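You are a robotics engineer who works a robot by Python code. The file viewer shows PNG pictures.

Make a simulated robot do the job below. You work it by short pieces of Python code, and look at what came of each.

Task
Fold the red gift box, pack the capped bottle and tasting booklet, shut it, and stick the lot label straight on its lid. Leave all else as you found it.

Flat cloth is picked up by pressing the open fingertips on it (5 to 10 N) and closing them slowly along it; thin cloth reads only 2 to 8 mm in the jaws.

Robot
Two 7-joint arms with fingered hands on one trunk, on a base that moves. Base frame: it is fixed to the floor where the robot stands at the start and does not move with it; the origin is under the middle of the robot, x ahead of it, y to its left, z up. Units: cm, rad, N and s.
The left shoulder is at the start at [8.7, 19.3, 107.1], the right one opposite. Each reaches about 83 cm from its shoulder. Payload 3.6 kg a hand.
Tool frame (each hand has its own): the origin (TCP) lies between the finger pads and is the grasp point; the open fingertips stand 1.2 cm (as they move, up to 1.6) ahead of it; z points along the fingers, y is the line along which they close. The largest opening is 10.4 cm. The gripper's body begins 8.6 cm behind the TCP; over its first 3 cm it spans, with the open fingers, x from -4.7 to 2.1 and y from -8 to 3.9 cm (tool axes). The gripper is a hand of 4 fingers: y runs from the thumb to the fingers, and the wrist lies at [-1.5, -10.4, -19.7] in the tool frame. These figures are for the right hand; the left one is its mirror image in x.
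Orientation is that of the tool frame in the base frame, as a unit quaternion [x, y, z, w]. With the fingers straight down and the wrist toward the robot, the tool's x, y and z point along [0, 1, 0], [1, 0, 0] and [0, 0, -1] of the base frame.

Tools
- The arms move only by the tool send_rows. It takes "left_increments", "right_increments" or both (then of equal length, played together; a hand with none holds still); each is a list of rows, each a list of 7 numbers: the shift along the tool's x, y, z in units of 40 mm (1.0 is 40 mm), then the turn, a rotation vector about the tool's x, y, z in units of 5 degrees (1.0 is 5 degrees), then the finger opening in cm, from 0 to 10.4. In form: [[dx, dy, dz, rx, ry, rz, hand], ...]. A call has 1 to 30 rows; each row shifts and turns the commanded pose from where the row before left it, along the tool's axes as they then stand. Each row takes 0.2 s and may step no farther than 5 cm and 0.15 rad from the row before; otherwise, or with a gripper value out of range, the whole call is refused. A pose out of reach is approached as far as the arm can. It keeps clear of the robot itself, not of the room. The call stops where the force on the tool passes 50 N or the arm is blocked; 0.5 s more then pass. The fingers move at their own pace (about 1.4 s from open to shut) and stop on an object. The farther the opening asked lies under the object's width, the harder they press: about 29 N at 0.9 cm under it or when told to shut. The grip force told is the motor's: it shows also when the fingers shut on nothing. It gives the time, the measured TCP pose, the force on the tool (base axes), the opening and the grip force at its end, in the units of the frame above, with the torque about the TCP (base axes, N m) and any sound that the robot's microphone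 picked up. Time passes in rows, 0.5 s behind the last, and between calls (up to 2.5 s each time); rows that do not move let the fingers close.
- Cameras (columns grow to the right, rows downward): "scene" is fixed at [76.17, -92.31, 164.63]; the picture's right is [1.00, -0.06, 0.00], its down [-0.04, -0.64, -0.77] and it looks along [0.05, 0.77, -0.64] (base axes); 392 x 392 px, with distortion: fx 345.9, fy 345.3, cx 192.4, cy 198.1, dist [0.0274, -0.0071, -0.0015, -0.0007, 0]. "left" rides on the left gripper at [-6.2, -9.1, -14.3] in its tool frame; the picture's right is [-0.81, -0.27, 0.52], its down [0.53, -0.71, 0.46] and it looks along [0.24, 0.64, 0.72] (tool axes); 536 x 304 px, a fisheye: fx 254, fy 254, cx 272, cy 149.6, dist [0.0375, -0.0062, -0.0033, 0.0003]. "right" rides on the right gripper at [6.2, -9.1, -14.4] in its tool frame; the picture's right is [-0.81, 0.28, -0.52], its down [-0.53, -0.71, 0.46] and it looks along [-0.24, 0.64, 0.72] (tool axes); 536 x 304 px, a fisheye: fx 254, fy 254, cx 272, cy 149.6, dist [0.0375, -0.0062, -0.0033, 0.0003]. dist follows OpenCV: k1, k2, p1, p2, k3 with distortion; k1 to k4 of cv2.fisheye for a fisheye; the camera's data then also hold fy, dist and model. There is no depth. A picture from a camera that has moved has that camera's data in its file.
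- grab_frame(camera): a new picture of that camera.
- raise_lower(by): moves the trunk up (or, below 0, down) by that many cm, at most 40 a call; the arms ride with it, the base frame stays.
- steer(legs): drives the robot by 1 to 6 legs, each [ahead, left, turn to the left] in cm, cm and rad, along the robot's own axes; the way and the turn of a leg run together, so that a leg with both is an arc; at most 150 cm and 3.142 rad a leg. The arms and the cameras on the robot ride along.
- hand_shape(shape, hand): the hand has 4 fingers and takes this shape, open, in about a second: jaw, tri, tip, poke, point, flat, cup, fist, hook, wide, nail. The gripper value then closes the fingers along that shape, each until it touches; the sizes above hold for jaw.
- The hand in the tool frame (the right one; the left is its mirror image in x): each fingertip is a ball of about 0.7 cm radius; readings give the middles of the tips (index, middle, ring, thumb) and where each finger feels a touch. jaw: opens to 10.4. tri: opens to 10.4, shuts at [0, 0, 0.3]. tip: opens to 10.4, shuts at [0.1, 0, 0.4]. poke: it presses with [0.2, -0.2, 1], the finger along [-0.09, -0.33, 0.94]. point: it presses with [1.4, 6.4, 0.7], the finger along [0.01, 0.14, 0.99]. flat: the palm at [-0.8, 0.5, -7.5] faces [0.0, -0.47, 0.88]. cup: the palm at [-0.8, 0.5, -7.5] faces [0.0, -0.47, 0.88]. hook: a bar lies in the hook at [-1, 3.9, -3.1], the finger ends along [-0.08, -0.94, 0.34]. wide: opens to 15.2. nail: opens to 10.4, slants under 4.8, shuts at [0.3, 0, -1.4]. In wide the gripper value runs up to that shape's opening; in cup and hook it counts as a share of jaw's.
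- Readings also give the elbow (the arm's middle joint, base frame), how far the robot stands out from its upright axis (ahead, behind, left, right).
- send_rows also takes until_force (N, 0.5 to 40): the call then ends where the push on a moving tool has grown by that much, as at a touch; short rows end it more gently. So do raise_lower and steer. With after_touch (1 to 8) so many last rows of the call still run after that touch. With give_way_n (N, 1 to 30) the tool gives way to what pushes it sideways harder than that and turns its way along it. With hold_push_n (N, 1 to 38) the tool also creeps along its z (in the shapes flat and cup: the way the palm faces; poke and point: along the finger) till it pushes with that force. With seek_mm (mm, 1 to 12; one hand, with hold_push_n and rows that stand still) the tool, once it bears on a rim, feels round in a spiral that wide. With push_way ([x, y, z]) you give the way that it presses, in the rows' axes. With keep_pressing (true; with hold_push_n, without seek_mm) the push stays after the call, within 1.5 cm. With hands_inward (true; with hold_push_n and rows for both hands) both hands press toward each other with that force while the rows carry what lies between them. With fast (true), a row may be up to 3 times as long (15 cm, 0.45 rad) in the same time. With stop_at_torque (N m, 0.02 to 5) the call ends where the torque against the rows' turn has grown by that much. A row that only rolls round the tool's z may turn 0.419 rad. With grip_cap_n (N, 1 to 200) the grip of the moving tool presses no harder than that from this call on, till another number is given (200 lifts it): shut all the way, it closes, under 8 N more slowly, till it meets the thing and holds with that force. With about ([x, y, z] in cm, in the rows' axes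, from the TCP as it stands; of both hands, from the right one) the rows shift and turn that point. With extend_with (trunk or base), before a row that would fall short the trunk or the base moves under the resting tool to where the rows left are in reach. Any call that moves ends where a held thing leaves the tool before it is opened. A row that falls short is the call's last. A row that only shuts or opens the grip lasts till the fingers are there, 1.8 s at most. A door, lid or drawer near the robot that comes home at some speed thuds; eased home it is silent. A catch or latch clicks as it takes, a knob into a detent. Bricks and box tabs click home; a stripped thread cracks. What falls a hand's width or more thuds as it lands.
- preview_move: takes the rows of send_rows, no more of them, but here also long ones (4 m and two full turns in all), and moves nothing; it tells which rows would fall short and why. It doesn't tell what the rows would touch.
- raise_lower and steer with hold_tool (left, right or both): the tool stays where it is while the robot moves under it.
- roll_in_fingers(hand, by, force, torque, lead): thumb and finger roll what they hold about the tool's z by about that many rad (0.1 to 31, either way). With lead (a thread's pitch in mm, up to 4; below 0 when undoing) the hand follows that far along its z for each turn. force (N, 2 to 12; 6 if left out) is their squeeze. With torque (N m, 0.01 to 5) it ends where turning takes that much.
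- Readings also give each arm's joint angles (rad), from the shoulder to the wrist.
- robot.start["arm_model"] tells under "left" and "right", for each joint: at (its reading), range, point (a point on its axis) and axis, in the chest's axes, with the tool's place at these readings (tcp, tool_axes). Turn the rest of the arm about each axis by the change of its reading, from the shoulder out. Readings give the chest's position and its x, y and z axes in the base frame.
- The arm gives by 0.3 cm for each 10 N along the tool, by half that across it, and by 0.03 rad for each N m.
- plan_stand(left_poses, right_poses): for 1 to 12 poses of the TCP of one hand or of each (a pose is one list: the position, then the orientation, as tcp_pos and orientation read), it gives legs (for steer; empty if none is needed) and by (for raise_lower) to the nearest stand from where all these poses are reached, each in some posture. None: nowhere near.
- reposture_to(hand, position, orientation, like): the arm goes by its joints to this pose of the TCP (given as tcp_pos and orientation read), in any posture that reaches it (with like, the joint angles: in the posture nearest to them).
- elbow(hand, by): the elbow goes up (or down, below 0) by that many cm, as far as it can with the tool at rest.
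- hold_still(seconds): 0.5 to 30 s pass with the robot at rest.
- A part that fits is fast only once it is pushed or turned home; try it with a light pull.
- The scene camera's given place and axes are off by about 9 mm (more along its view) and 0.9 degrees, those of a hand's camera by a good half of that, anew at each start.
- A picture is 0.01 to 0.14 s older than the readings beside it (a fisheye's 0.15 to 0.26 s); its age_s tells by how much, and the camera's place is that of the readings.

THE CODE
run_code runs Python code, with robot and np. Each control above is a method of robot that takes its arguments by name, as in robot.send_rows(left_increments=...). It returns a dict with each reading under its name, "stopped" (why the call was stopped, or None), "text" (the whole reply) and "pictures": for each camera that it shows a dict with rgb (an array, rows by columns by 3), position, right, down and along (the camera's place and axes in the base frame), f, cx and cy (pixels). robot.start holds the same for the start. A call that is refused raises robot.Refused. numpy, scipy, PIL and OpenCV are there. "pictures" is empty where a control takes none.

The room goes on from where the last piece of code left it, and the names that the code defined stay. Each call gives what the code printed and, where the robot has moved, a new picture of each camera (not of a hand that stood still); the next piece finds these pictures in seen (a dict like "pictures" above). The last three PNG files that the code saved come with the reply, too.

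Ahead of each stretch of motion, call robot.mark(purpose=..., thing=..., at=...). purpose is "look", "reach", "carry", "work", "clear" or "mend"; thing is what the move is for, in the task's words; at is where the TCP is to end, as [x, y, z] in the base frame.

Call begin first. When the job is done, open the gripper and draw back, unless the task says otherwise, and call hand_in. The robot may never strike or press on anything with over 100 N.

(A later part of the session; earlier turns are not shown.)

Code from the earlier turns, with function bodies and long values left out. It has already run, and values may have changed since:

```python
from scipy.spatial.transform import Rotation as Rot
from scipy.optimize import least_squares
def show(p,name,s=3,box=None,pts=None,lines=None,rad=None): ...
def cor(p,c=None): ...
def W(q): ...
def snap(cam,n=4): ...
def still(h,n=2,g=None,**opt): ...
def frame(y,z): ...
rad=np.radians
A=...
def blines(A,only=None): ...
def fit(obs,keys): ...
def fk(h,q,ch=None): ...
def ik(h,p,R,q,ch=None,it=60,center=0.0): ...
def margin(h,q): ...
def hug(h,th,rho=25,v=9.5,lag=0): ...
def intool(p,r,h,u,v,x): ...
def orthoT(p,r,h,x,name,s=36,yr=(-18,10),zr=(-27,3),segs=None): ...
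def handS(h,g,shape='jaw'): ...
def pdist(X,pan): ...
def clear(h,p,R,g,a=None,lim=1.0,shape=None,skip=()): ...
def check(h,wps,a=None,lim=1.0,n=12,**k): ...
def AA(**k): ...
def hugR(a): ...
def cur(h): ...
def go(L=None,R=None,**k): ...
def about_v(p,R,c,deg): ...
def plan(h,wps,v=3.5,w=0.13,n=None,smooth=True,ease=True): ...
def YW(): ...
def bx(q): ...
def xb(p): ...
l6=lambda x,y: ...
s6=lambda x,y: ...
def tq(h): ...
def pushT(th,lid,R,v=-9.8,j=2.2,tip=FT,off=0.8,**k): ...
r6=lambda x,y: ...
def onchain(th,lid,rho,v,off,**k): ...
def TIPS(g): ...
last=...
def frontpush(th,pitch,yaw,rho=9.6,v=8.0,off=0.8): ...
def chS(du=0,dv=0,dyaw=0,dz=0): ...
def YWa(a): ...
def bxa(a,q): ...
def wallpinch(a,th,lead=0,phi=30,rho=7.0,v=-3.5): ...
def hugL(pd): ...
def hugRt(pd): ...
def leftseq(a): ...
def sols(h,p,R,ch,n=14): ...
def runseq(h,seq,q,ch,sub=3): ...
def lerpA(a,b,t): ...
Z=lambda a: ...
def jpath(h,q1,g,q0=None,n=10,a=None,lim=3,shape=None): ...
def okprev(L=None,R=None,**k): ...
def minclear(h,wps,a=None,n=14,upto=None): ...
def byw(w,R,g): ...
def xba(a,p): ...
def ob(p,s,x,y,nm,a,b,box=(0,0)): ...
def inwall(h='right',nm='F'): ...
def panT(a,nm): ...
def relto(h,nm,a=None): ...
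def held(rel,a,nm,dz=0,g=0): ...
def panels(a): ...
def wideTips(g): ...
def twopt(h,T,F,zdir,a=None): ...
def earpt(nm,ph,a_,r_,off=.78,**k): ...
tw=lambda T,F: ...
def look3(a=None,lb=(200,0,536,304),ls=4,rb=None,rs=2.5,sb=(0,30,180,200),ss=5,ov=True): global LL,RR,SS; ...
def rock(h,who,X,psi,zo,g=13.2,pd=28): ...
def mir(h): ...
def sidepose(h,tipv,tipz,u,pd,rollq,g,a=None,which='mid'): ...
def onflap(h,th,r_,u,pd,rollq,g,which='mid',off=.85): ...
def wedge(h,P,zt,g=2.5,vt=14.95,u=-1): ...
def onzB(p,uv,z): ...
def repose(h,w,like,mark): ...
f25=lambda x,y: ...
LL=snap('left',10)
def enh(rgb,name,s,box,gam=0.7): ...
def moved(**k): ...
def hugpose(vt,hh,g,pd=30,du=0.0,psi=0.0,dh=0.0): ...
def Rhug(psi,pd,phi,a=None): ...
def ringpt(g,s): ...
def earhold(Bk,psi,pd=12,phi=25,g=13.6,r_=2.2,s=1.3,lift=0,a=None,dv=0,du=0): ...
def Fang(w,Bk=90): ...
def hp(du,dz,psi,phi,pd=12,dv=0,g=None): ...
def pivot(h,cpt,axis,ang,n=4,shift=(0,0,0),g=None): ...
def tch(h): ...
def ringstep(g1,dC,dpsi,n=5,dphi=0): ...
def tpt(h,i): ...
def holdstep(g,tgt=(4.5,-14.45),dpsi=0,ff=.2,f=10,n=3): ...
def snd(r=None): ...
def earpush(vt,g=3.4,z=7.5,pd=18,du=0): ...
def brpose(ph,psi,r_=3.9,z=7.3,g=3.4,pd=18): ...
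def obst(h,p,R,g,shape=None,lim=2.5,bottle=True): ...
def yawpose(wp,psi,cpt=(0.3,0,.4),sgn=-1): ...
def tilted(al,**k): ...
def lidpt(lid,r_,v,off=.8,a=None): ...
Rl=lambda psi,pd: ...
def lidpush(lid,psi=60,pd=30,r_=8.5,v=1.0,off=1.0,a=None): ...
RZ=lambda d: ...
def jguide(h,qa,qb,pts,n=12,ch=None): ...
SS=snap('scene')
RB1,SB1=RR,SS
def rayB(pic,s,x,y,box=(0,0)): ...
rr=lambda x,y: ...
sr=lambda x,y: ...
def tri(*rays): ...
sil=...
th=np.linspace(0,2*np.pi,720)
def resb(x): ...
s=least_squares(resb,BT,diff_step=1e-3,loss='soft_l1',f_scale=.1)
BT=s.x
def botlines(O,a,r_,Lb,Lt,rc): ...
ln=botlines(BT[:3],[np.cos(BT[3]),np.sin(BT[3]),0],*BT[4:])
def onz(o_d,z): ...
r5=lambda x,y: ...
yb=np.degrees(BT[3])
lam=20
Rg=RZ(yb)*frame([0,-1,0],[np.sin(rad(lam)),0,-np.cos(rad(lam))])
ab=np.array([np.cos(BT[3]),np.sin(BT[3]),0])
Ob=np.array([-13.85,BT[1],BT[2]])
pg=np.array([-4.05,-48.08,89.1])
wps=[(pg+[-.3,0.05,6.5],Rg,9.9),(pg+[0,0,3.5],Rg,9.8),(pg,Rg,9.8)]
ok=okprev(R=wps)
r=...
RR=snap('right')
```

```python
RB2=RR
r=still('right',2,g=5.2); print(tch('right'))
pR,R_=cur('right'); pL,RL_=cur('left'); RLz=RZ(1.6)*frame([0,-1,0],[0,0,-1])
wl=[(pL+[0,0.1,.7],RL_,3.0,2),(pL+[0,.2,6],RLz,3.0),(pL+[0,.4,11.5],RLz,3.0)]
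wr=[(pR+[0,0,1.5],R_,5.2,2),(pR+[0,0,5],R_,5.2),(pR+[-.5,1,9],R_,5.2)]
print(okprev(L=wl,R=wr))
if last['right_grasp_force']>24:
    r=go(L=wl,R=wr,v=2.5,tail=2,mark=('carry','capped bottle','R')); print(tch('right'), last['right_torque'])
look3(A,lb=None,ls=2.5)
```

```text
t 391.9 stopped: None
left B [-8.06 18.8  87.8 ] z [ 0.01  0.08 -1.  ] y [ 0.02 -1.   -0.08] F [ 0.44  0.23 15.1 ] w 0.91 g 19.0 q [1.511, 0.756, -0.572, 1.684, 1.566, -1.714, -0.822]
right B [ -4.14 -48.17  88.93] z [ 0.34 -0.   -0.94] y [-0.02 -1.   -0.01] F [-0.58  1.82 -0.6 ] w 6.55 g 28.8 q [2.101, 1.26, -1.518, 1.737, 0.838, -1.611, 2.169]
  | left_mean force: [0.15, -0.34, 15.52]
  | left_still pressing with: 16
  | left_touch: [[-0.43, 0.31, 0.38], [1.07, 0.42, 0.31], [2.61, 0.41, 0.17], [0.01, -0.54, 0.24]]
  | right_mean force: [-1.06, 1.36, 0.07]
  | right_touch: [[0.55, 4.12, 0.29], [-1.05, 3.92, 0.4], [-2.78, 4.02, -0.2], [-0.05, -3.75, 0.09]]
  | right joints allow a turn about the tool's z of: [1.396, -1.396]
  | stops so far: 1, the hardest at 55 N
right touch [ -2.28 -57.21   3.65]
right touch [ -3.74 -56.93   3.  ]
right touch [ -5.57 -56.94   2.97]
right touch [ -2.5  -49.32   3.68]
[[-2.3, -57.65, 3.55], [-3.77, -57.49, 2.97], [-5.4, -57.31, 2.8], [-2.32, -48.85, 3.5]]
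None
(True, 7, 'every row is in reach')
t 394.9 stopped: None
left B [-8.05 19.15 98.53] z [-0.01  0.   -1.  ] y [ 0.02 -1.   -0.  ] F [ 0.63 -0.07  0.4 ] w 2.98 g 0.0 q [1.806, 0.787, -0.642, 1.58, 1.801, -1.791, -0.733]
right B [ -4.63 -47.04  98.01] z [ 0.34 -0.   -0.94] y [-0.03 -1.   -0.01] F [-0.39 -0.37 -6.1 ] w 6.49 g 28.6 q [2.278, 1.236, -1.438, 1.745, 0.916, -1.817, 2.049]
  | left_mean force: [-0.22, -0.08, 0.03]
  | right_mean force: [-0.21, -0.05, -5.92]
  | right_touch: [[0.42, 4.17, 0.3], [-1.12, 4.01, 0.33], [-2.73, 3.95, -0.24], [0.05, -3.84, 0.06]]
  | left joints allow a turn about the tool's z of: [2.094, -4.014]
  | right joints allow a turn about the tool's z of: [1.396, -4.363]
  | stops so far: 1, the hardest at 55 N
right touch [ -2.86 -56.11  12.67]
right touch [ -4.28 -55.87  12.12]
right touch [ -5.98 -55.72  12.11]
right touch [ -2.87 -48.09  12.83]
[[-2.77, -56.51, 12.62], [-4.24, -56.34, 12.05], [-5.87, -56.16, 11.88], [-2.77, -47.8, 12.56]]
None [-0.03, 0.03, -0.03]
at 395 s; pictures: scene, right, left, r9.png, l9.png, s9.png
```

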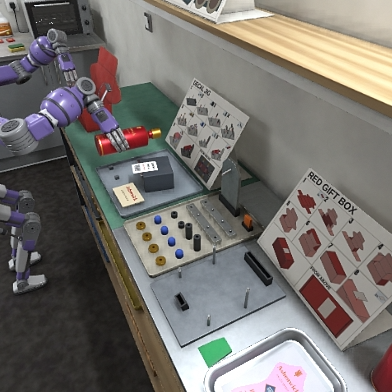

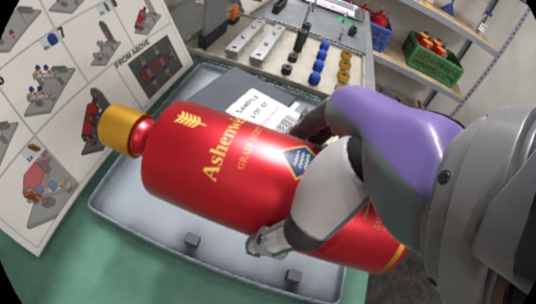

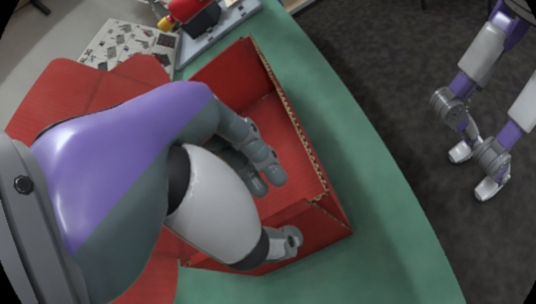

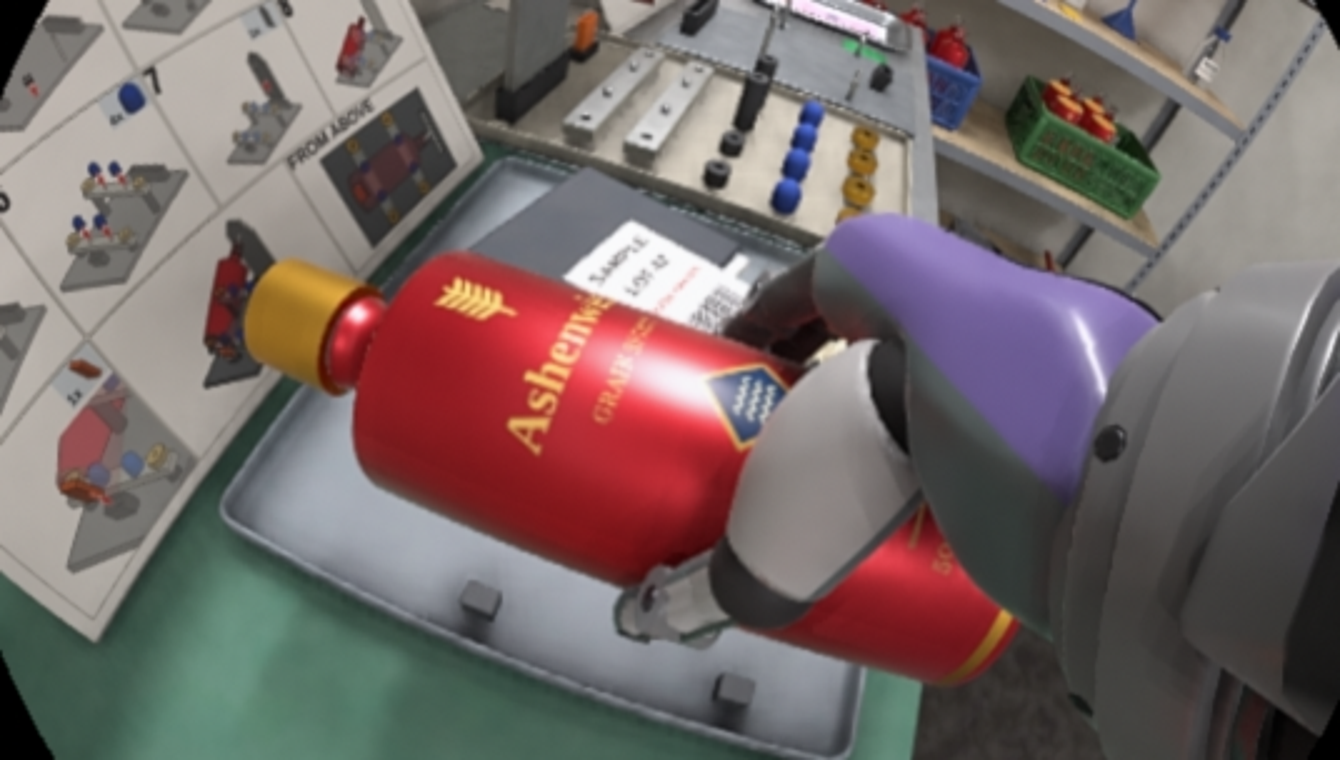

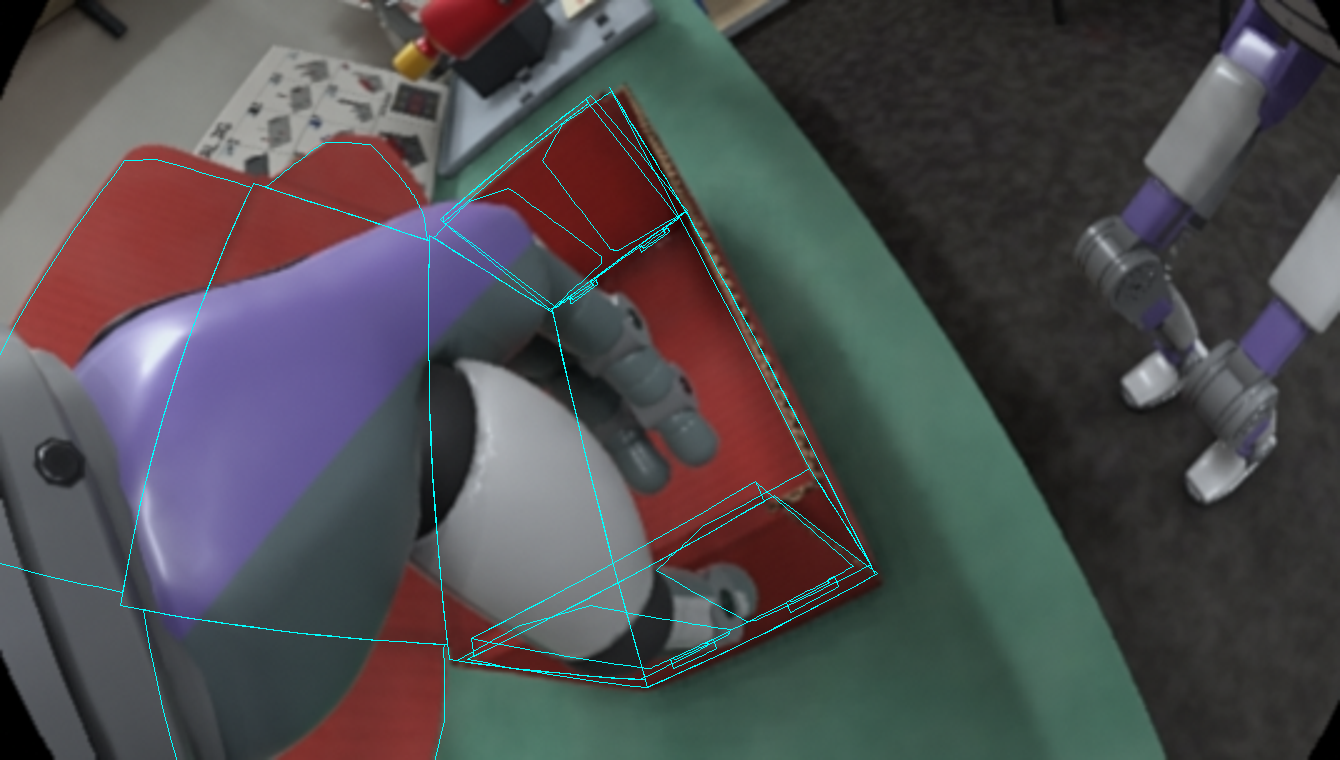

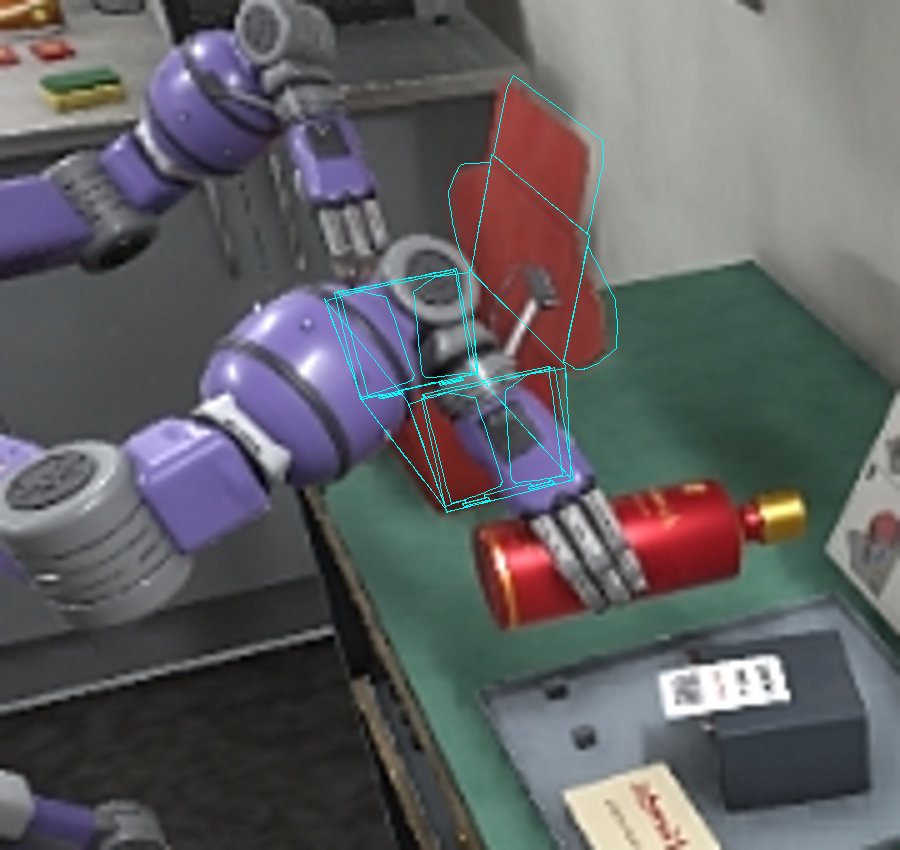

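```python
show(cor(LL),'l9.png',s=4,box=(30,20,370,290)); show(cor(SS),'s9.png',s=10,box=(60,35,170,160)); show(cor(RR),'r9.png',s=4,box=(85,85,420,290))
```

```text
at 395 s; pictures: l9.png, s9.png, r9.png
```

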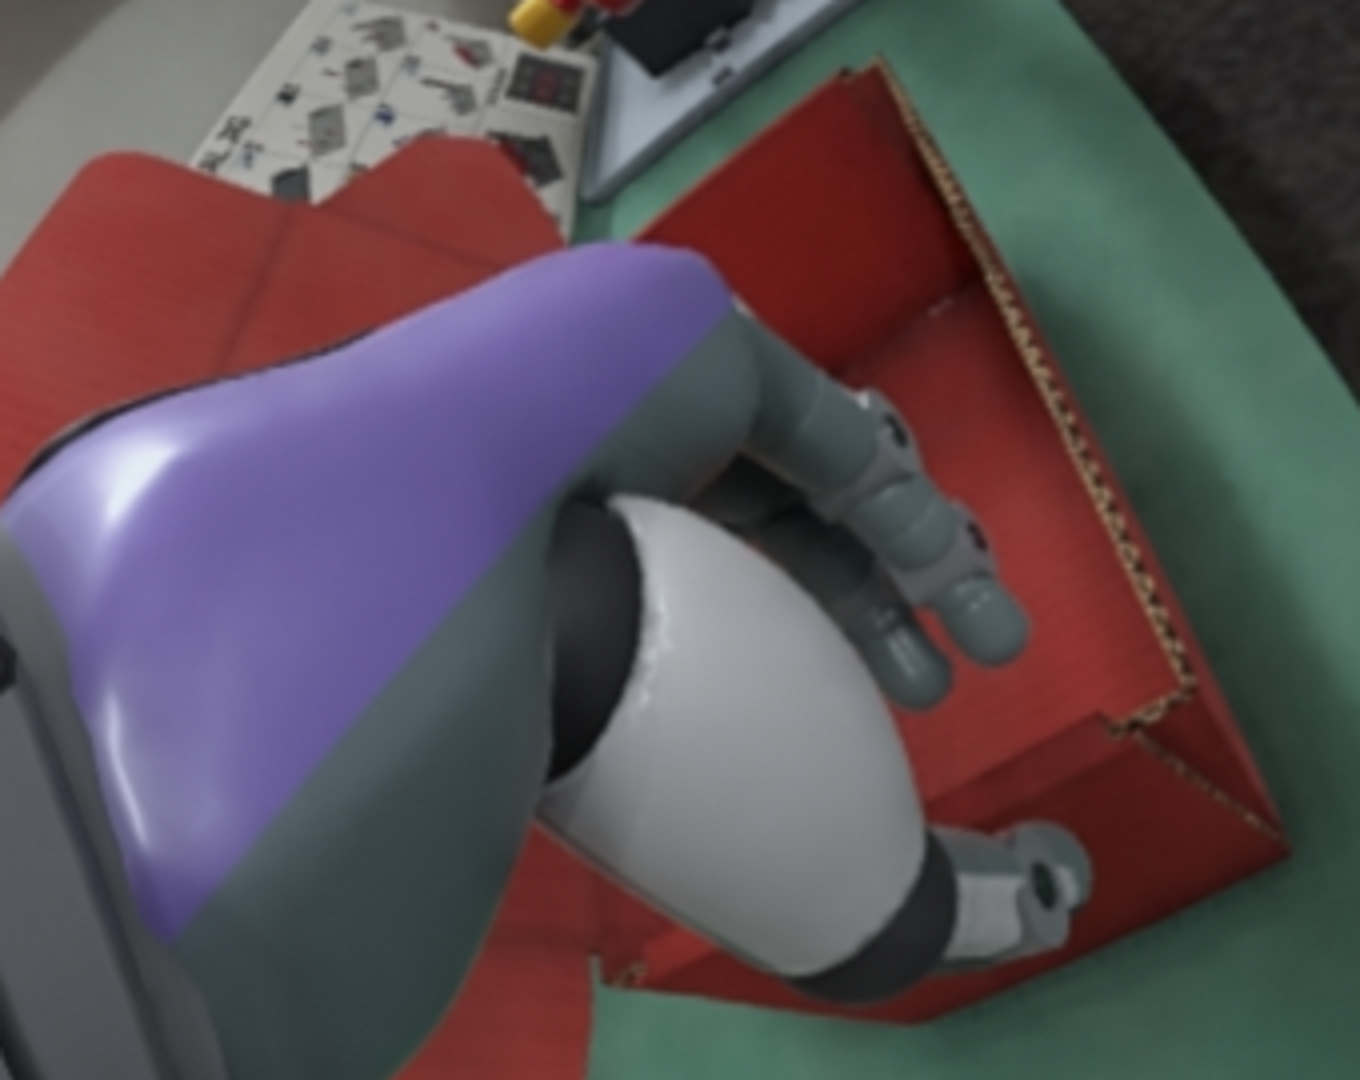

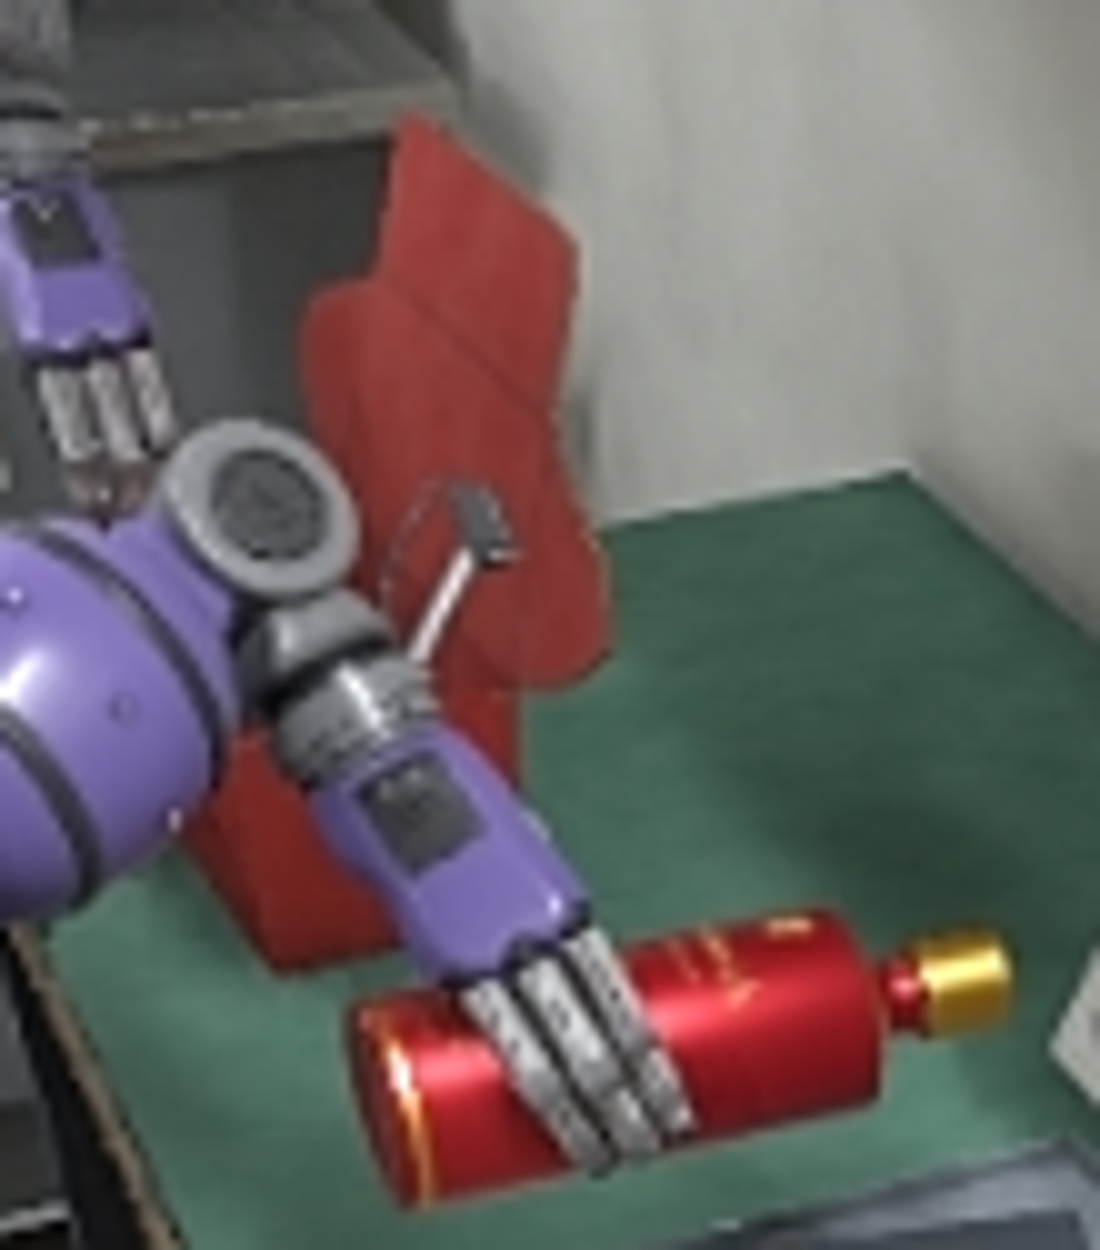

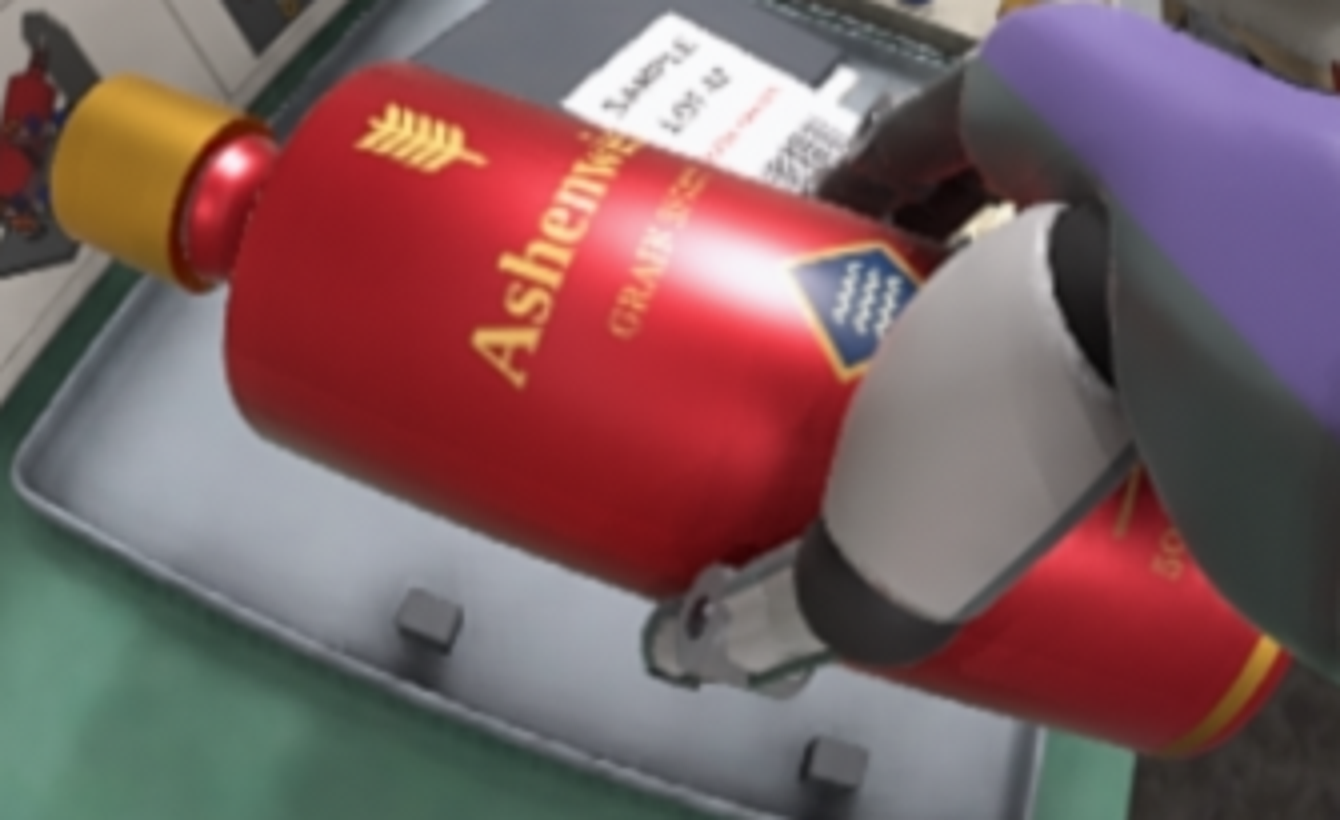

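```python
bl,bs,br=(30,20),(60,35),(85,85)
obs=[ob(LL,4,1290,850,'base',14.3,-6.3,bl),ob(LL,4,917,1022,'base',14.3,6.3,bl),ob(LL,4,1188,692,'F',13.75,11.35,bl),ob(LL,4,880,60,'F',-13.75,11.35,bl),ob(LL,4,600,985,'B',13.75,11.35,bl),ob(LL,4,292,203,'lid',-13.18,11.9,bl),ob(LL,4,490,140,'dR',5.15,10.25,bl),ob(LL,4,940,306,'slot-1-1',0,0,bl),
ob(SS,10,280,973,'base',-14.3,-6.3,bs),ob(SS,10,520,688,'B',-13.75,11.35,bs),ob(SS,10,553,417,'lid',-13.18,11.9,bs),ob(SS,10,376,279,'lid',13.18,11.9,bs)]
fit(obs,['du','dv','yaw','F','Bk','lid'])
r4=lambda x,y: rayB(RR,4,x,y,br); s4=lambda x,y: rayB(SS,10,x,y,bs)
sil=[r4(*q) for q in[(430,66),(560,104),(700,155),(820,198),(940,248),(280,442),(450,518),(640,597),(870,676),(1020,718),(1150,750)]]+[s4(*q) for q in[(365,1000),(640,946),(820,909),(430,1206),(540,1183),(760,1127),(865,1100)]]
sho=[r4(*q) for q in[(350,75),(285,145),(235,250),(224,340),(240,412)]]
bas=[r4(*q) for q in[(1288,665),(1255,722),(1210,749)]]+[s4(*q) for q in[(349,1020),(352,1080),(375,1160),(400,1202)]]
cape=[r4(*q) for q in[(100,85),(62,130),(52,190),(66,228)]]+[s4(*q) for q in[(1003,945),(1013,985),(1008,1015)]]
caps=[r4(*q) for q in[(150,80),(240,115),(100,248),(180,285)]]+[s4(*q) for q in[(930,938),(980,930),(940,1036),(990,1026)]]
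def resb2(x):
    u0,v0,z0,yaw,r_,Lb,Lt,rc,pit=x; O=np.array([u0,v0,z0]); a=np.array([np.cos(yaw),np.sin(yaw),pit]); a/=np.linalg.norm(a); b=np.cross([0,0,1],a); b/=np.linalg.norm(b); c=np.cross(a,b)
    def dl(o,d): n=np.cross(d,a); return abs((o-O)@n)/np.linalg.norm(n)
    def dc(o,d,L_,q): C=O+L_*a+q*(np.outer(np.cos(th),b)+np.outer(np.sin(th),c)); return np.linalg.norm(np.cross(C-o,d),axis=1).min()
    w=lambda o:1 if o[2]<140 else .7
    return [w(o)*(dl(o,d)-r_) for o,d in sil]+[w(o)*(dl(o,d)-rc) for o,d in caps]+[w(o)*dc(o,d,Lb,r_-.1) for o,d in sho]+[w(o)*dc(o,d,0,r_-.1) for o,d in bas]+[w(o)*dc(o,d,Lt,rc) for o,d in cape]
s=least_squares(resb2,[-14.4,-46.9,98.2,-.02,4,18.8,24.7,1.96,0.001],x_scale=[1,1,1,.05,1,1,1,1,.05],loss='soft_l1',f_scale=.1); print(s.x.round(3),np.round(s.fun,2)); B2=s.x
pR,R_=cur('right'); ab=np.array([np.cos(B2[3]),np.sin(B2[3]),B2[8]]); ab/=np.linalg.norm(ab)
BOT=dict(O=R_.inv().apply(B2[:3]-pR),a=R_.inv().apply(ab),r=B2[4],Lb=B2[5],Lt=B2[6],rc=B2[7]); print(BOT)
```

```text
{'du': -3.25, 'dv': 5.38, 'yaw': 0.25, 'F': 82.92, 'Bk': 83.88, 'lid': -14.55} res [ 0.6  2.8 -0.5  2.8 -0.2 -1.  -1.4 -1.   0.1 -0.2  0.8 -0.4 -0.9  0.2  0.4 -0.7 -0.2  0.1 -0.4 -0.6  0.9  0.6  0.5 -2.2]
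[-14.26 -46.76  98.69  -0.04   3.97  18.72  24.86   1.87  -0.03] [ 0.05  0.16  0.11  0.1  -0.02 -0.04 -0.01  0.06  0.06  0.01 -0.04 -0.1  -0.14 -0.13 -0.02  0.03 -0.13 -0.22 -0.02 -0.05  0.05  0.05 -0.   -0.07
  0.01  0.04  0.02  0.01  0.05  0.01  0.02  0.05  0.1   0.02  0.15  0.15  0.14  0.05  0.03  0.03  0.01  0.01  0.04  0.01  0.08]
{'O': array([-8.83, -0.06, -3.93]), 'a': array([0.93, 0.01, 0.36]), 'r': np.float64(3.9667666059282944), 'Lb': np.float64(18.723480140726213), 'Lt': np.float64(24.859293173024138), 'rc': np.float64(1.8731717148500666)}
at 395 s; pictures: none, as the robot has not moved
```

```python
def botpose(C,yaw,pitch=0):
    "TCP pose that puts the bottle's mid-length at C, its axis at this yaw (deg from u), the pinch level"
    a=np.array([np.cos(rad(yaw))*np.cos(rad(pitch)),np.sin(rad(yaw))*np.cos(rad(pitch)),np.sin(rad(pitch))]); yv=np.array([np.sin(rad(yaw)),-np.cos(rad(yaw)),0])
    R,_=Rot.align_vectors([a,yv],[BOT['a'],[0,1,0]],weights=[np.inf,1]); return (np.array(C)-R.apply(BOT['O']+BOT['a']*BOT['Lt']/2),R,5.2)
def botS():
    out=[]; b=np.cross(BOT['a'],[0,1,0]); b/=np.linalg.norm(b); c=np.cross(BOT['a'],b)
    for x,q in [(x,BOT['r']) for x in np.linspace(0,BOT['Lb'],8)]+[(BOT['Lt']-3,BOT['rc']),(BOT['Lt'],BOT['rc'])]:
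        for t in np.linspace(0,2*np.pi,16,endpoint=False): out.append(BOT['O']+x*BOT['a']+q*(np.cos(t)*b+np.sin(t)*c))
    return np.array(out)
def botclear(p,R,a=None,lim=3):
    X=p+R.apply(botS()); return {k:round(float(pdist(X,pan).min()),1) for k,pan in panels(a or A).items() if not k.startswith('slot') and k not in('FL','FR','BL','BR','oL','oR') and pdist(X,pan).min()<lim}
def botln(p,R): return botlines(p+R.apply(BOT['O']),R.apply(BOT['a']),BOT['r'],BOT['Lb'],BOT['Lt'],BOT['rc'])
yw=90+A['yaw']
wr=[botpose([-6,-35,102.3],32),botpose([-7,-18,103],70),botpose([-5,-3,102.8],yw-2),botpose(bxa(A,[0,0,16.6]),yw)]
P_,R_s,G_=plan('right',wr,n=14,ease=False); q=last['right_joint angles']
for i in range(len(P_)):
    q,e=ik('right',P_[i],R_s[i],q,center=.1,it=25); print(P_[i],'%.1f %.2f'%(e,margin('right',q)),botclear(P_[i],R_s[i]),clear('right',P_[i],R_s[i],7.3,A,lim=3))
fin=botpose(bxa(A,[0,0,4.0]),yw); print(fin[0],botclear(*fin[:2]),clear('right',fin[0],fin[1],7.3,A,lim=2),clear('right',fin[0],fin[1],8.6,A,lim=2))
wl=[(np.array([-10,27,101.]),RZ(8)*frame([0,-1,0],[0.12,-.1,-1]),3.0)]
print(okprev(L=wl,R=wr))
```

```text
[ -4.63 -47.04  98.01] 0.0 0.19 {} {}
[ -6.05 -44.63  99.35] 0.0 0.21 {} {}
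[ -7.28 -42.   100.52] 0.0 0.24 {} {}
[ -8.12 -39.15 101.41] 0.0 0.28 {} {}
[ -8.4  -36.11 101.89] 0.0 0.33 {} {}
[ -8.38 -32.78 102.14] 0.0 0.37 {} {}
[ -8.31 -29.16 102.35] 0.0 0.35 {} {}
[ -8.2  -25.37 102.49] 0.0 0.34 {} {}
[ -8.07 -21.51 102.56] 0.0 0.35 {} {}
[ -7.74 -17.61 102.55] 0.0 0.36 {'sR': 2.3, 'iR': 2.4} {}
[ -6.97 -13.56 102.51] 0.0 0.40 {'sR': 2.4, 'iR': 2.4} {}
[ -6.01  -9.45 102.45] 0.0 0.46 {'sR': 2.2, 'iR': 2.2} {}
[ -5.09  -5.39 102.35] 0.0 0.53 {'sR': 2.3, 'iR': 2.4} {}
[ -4.22  -1.39 101.96] 0.0 0.60 {'sR': 1.7, 'iR': 1.7} {}
[ -3.32   2.6  101.33] 0.0 0.61 {'sR': 1.5, 'iR': 1.5} {}
[-3.32  2.6  88.73] {'base': -0.0, 'F': 2.6, 'B': 2.6, 'iL': 1.0, 'iR': 1.0} {'base:ringtip': 1.8, 'F:flange': 1.3, 'F:thumbtip': 1.4, 'F:thumb': 1.5, 'F:palm': 1.9, 'B:middle': 0.8, 'B:middletip': 0.8, 'B:ringtip': 1.3, 'B:indextip': 1.6, 'B:ring': 1.8} {'base:ringtip': 1.8, 'F:thumbtip': 0.7, 'F:thumb': 1.1, 'F:flange': 1.3, 'F:palm': 1.9, 'B:middle': 0.5, 'B:middletip': 0.5, 'B:ringtip': 0.6, 'B:indextip': 0.9, 'B:ring': 1.5, 'B:index': 1.9}
(True, 18, 'every row is in reach')
at 395 s; pictures: scene
```

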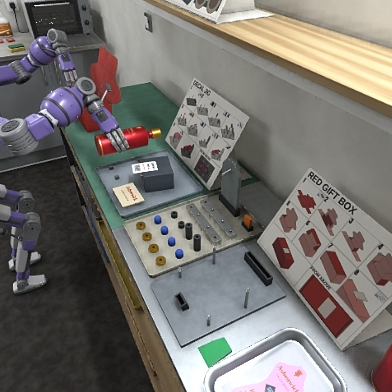

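```python
pL,RL_=cur('left')
wl=[(np.array([-9.5,26,100.5]),wl[0][1],3.0,1),(np.array([-10,27,101.]),wl[0][1],3.0,2)]
r=go(L=wl,R=wr,v=3.2,w=.11,tail=1,mark=('carry','capped bottle','R')); print(tch('right'))
RR=snap('right'); LL=snap('left'); SS=snap('scene'); ln=blines(A)+botln(*cur('right'))
show(cor(RR),'r9.png',s=2.5,lines=ln); show(cor(LL),'l9.png',s=2.5,lines=ln); show(cor(SS),'s9.png',s=8,box=(40,25,145,145),lines=ln)
```

```text
t 399.7 stopped: None
left B [-10.13  27.05 101.04] z [ 0.13 -0.08 -0.99] y [ 0.13 -0.99  0.1 ] F [-0.23  0.44 -0.4 ] w 2.98 g 0.0 q [1.66, 1.045, -0.438, 1.679, 1.904, -1.698, -0.822]
right B [ -3.23   2.6  101.01] z [-0.01  0.36 -0.93] y [ 1.    0.02 -0.  ] F [ 0.05 -0.13 -6.2 ] w 6.38 g 29.2 q [2.323, 0.527, -1.398, 1.829, 1.22, -1.297, 1.452]
  | right_touch: [[0.6, 4.24, 0.28], [-1.1, 4.05, 0.34], [-2.69, 3.87, -0.11], [0.14, -3.69, -0.05]]
  | left joints allow a turn about the tool's z of: [2.094, -3.665]
  | right joints allow a turn about the tool's z of: [2.094, -2.618]
  | stops so far: 1, the hardest at 55 N
right touch [ 4.23 -2.05 15.8 ]
right touch [ 4.07 -3.62 15.12]
right touch [ 3.91 -5.26 14.96]
right touch [-3.69 -2.72 15.94]
[[4.63, -1.97, 15.64], [4.49, -3.56, 15.06], [4.42, -5.27, 14.82], [-4.11, -2.69, 15.63]]
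None
at 400 s; pictures: scene, right, left, r9.png, l9.png, s9.png
```

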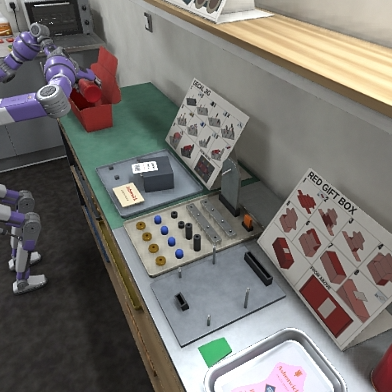

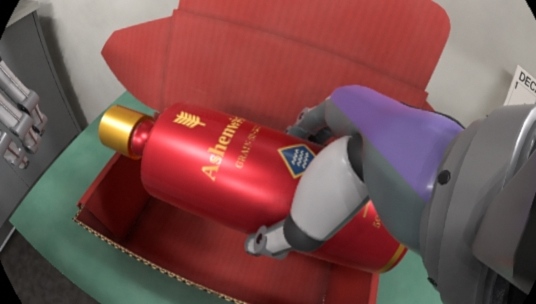

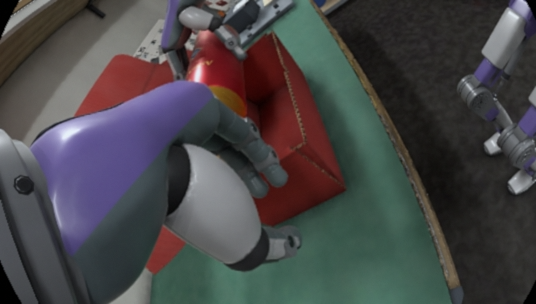

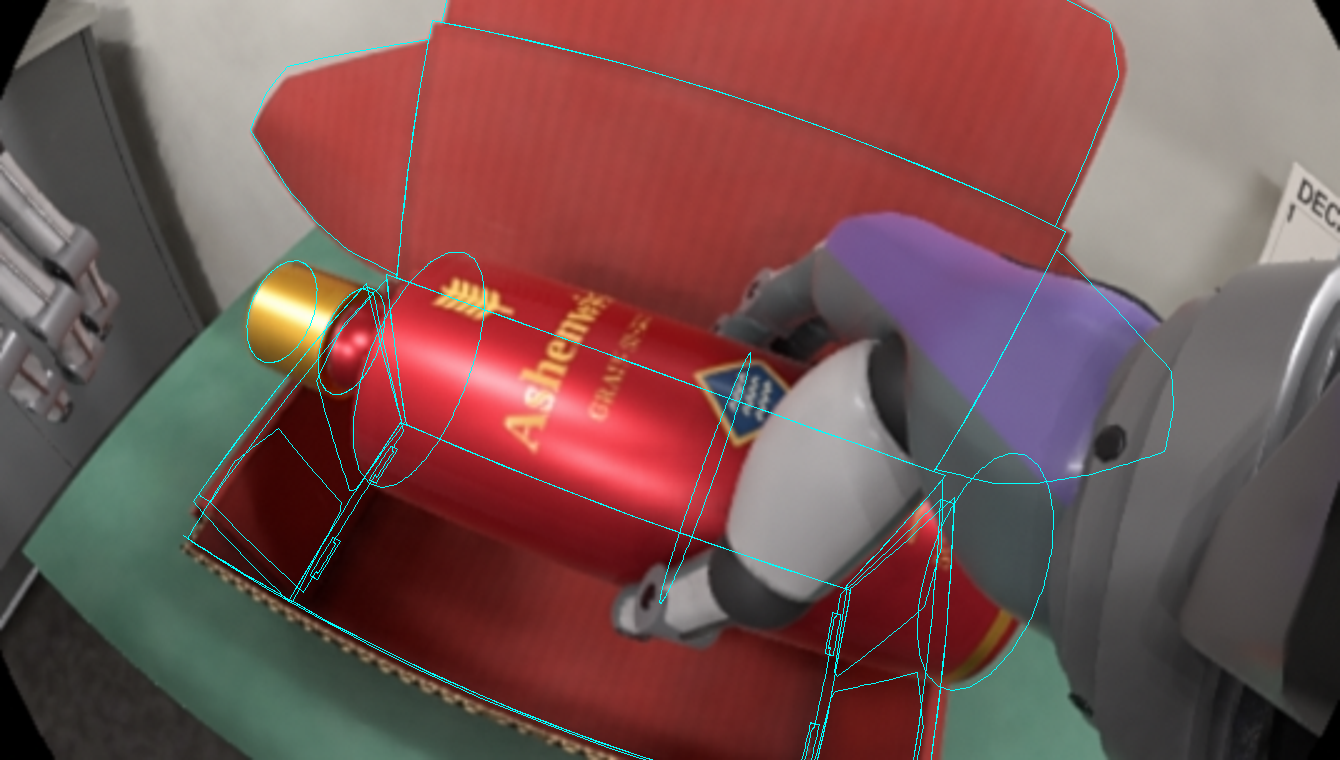

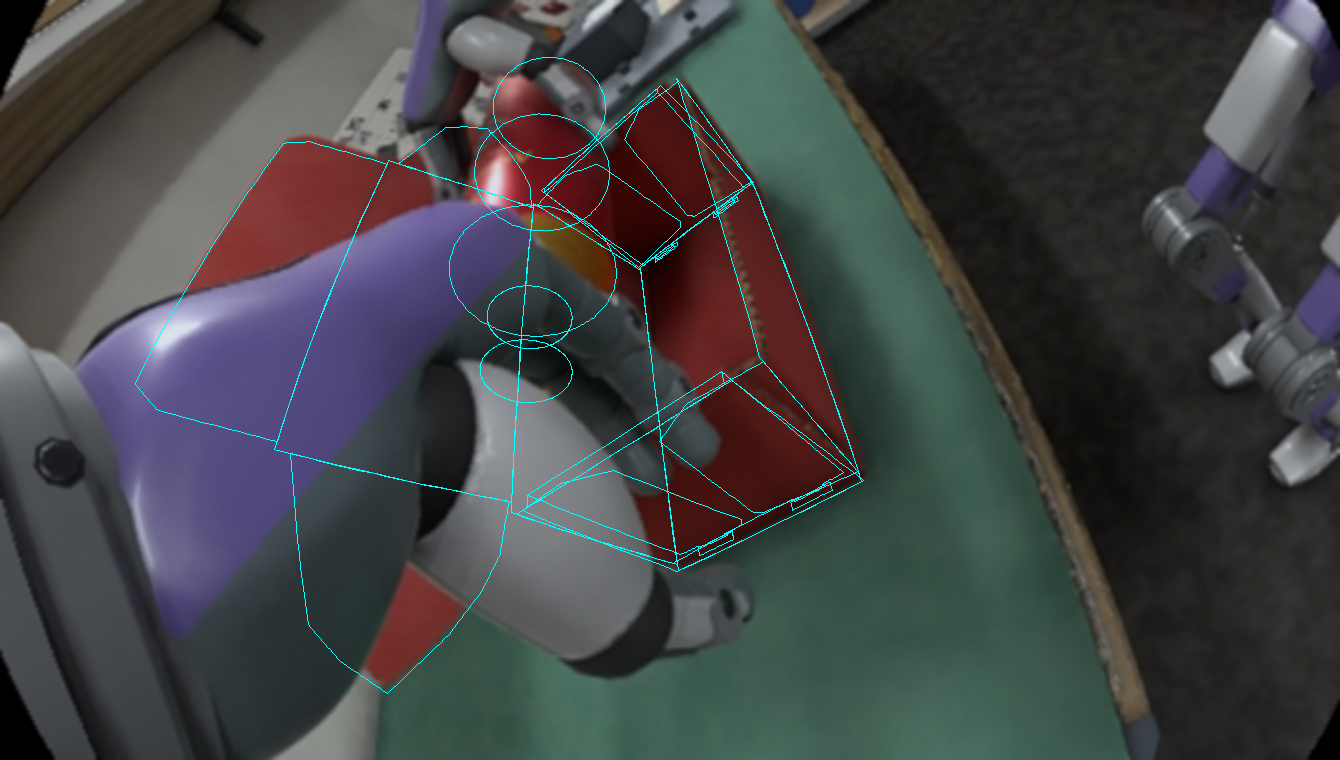

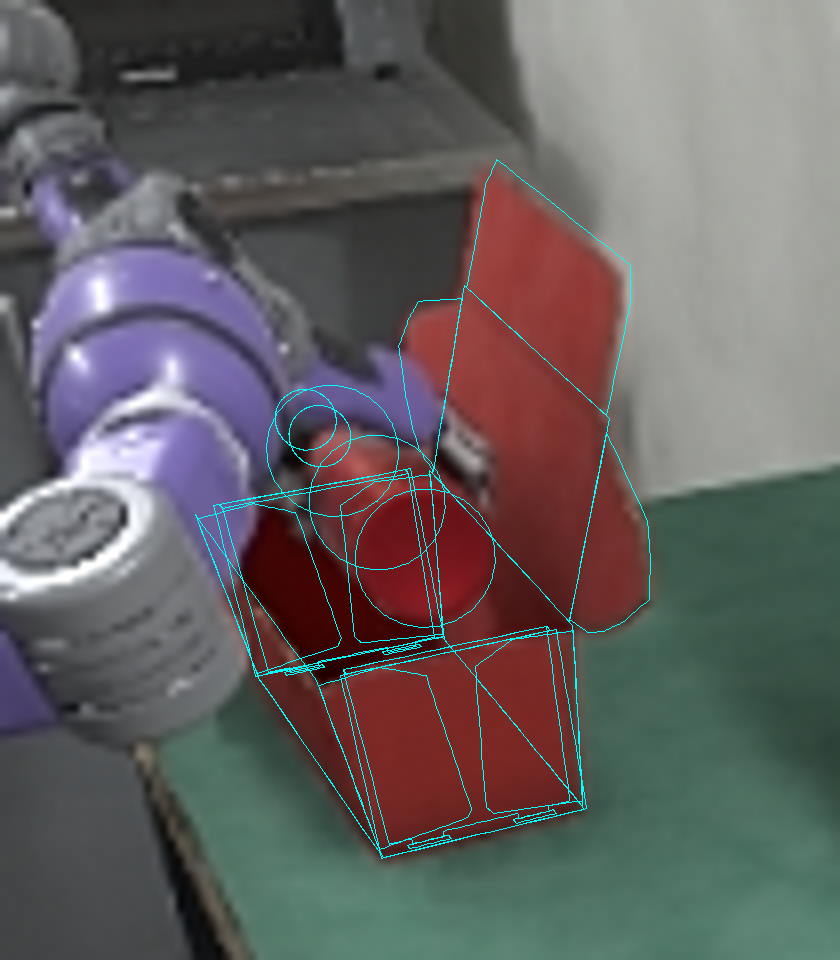

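```python
fin=botpose(bxa(A,[-.1,-.1,3.6]),yw,0.3)
mid=botpose(bxa(A,[-.1,-.1,6.0]),yw,0.3)
r=go(R=[mid,(*fin,5)],v=2,mark=('carry','capped bottle','R'),until_force=4.5); print(tch('right'),last['right_torque'])
RR=snap('right'); LL=snap('left'); SS=snap('scene'); ln=blines(A)+botln(*cur('right'))
show(cor(RR),'r9.png',s=2.5); show(cor(LL),'l9.png',s=2.5); show(cor(SS),'s9.png',s=8,box=(40,25,145,145),lines=ln)
```

```text
t 405.7 stopped: stopped in row 12 (right hand): the force on the tool changed by as much as was asked; the commanded pose now lies on the row's line, as far along as the tool got
left B [-10.14  27.07 101.03] z [ 0.13 -0.08 -0.99] y [ 0.13 -0.99  0.1 ] F [ 0.33 -0.48 -0.1 ] w 2.98 g 0.1 q [1.658, 1.045, -0.438, 1.679, 1.902, -1.698, -0.824]
right B [-3.43  2.55 88.76] z [-0.01  0.37 -0.93] y [1.   0.02 0.  ] F [-0.19  0.31 -4.8 ] w 6.38 g 28.9 q [2.11, 0.571, -1.536, 1.916, 0.932, -1.14, 1.576]
  | right_touch: [[0.62, 4.22, 0.22], [-1.13, 3.98, 0.23], [-2.69, 4.07, -0.04], [0.07, -3.75, -0.01]]
  | right joints allow a turn about the tool's z of: [2.269, -0.698]
  | stops so far: 1, the hardest at 55 N
  | stopped in row 12 (right hand): the force on the tool changed by as much as was asked; the commanded pose now lies on the row's line, as far along as the tool got
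right touch [ 4.01 -2.11  3.62]
right touch [ 3.8  -3.74  2.97]
right touch [ 3.91 -5.29  2.65]
right touch [-3.95 -2.81  3.62]
[[4.29, -2.01, 3.4], [4.29, -3.6, 2.81], [4.26, -5.26, 2.61], [-4.32, -2.73, 3.34]]
None [0.02, 0.02, -0.01]
at 406 s; pictures: scene, right, r9.png, l9.png, s9.png
```

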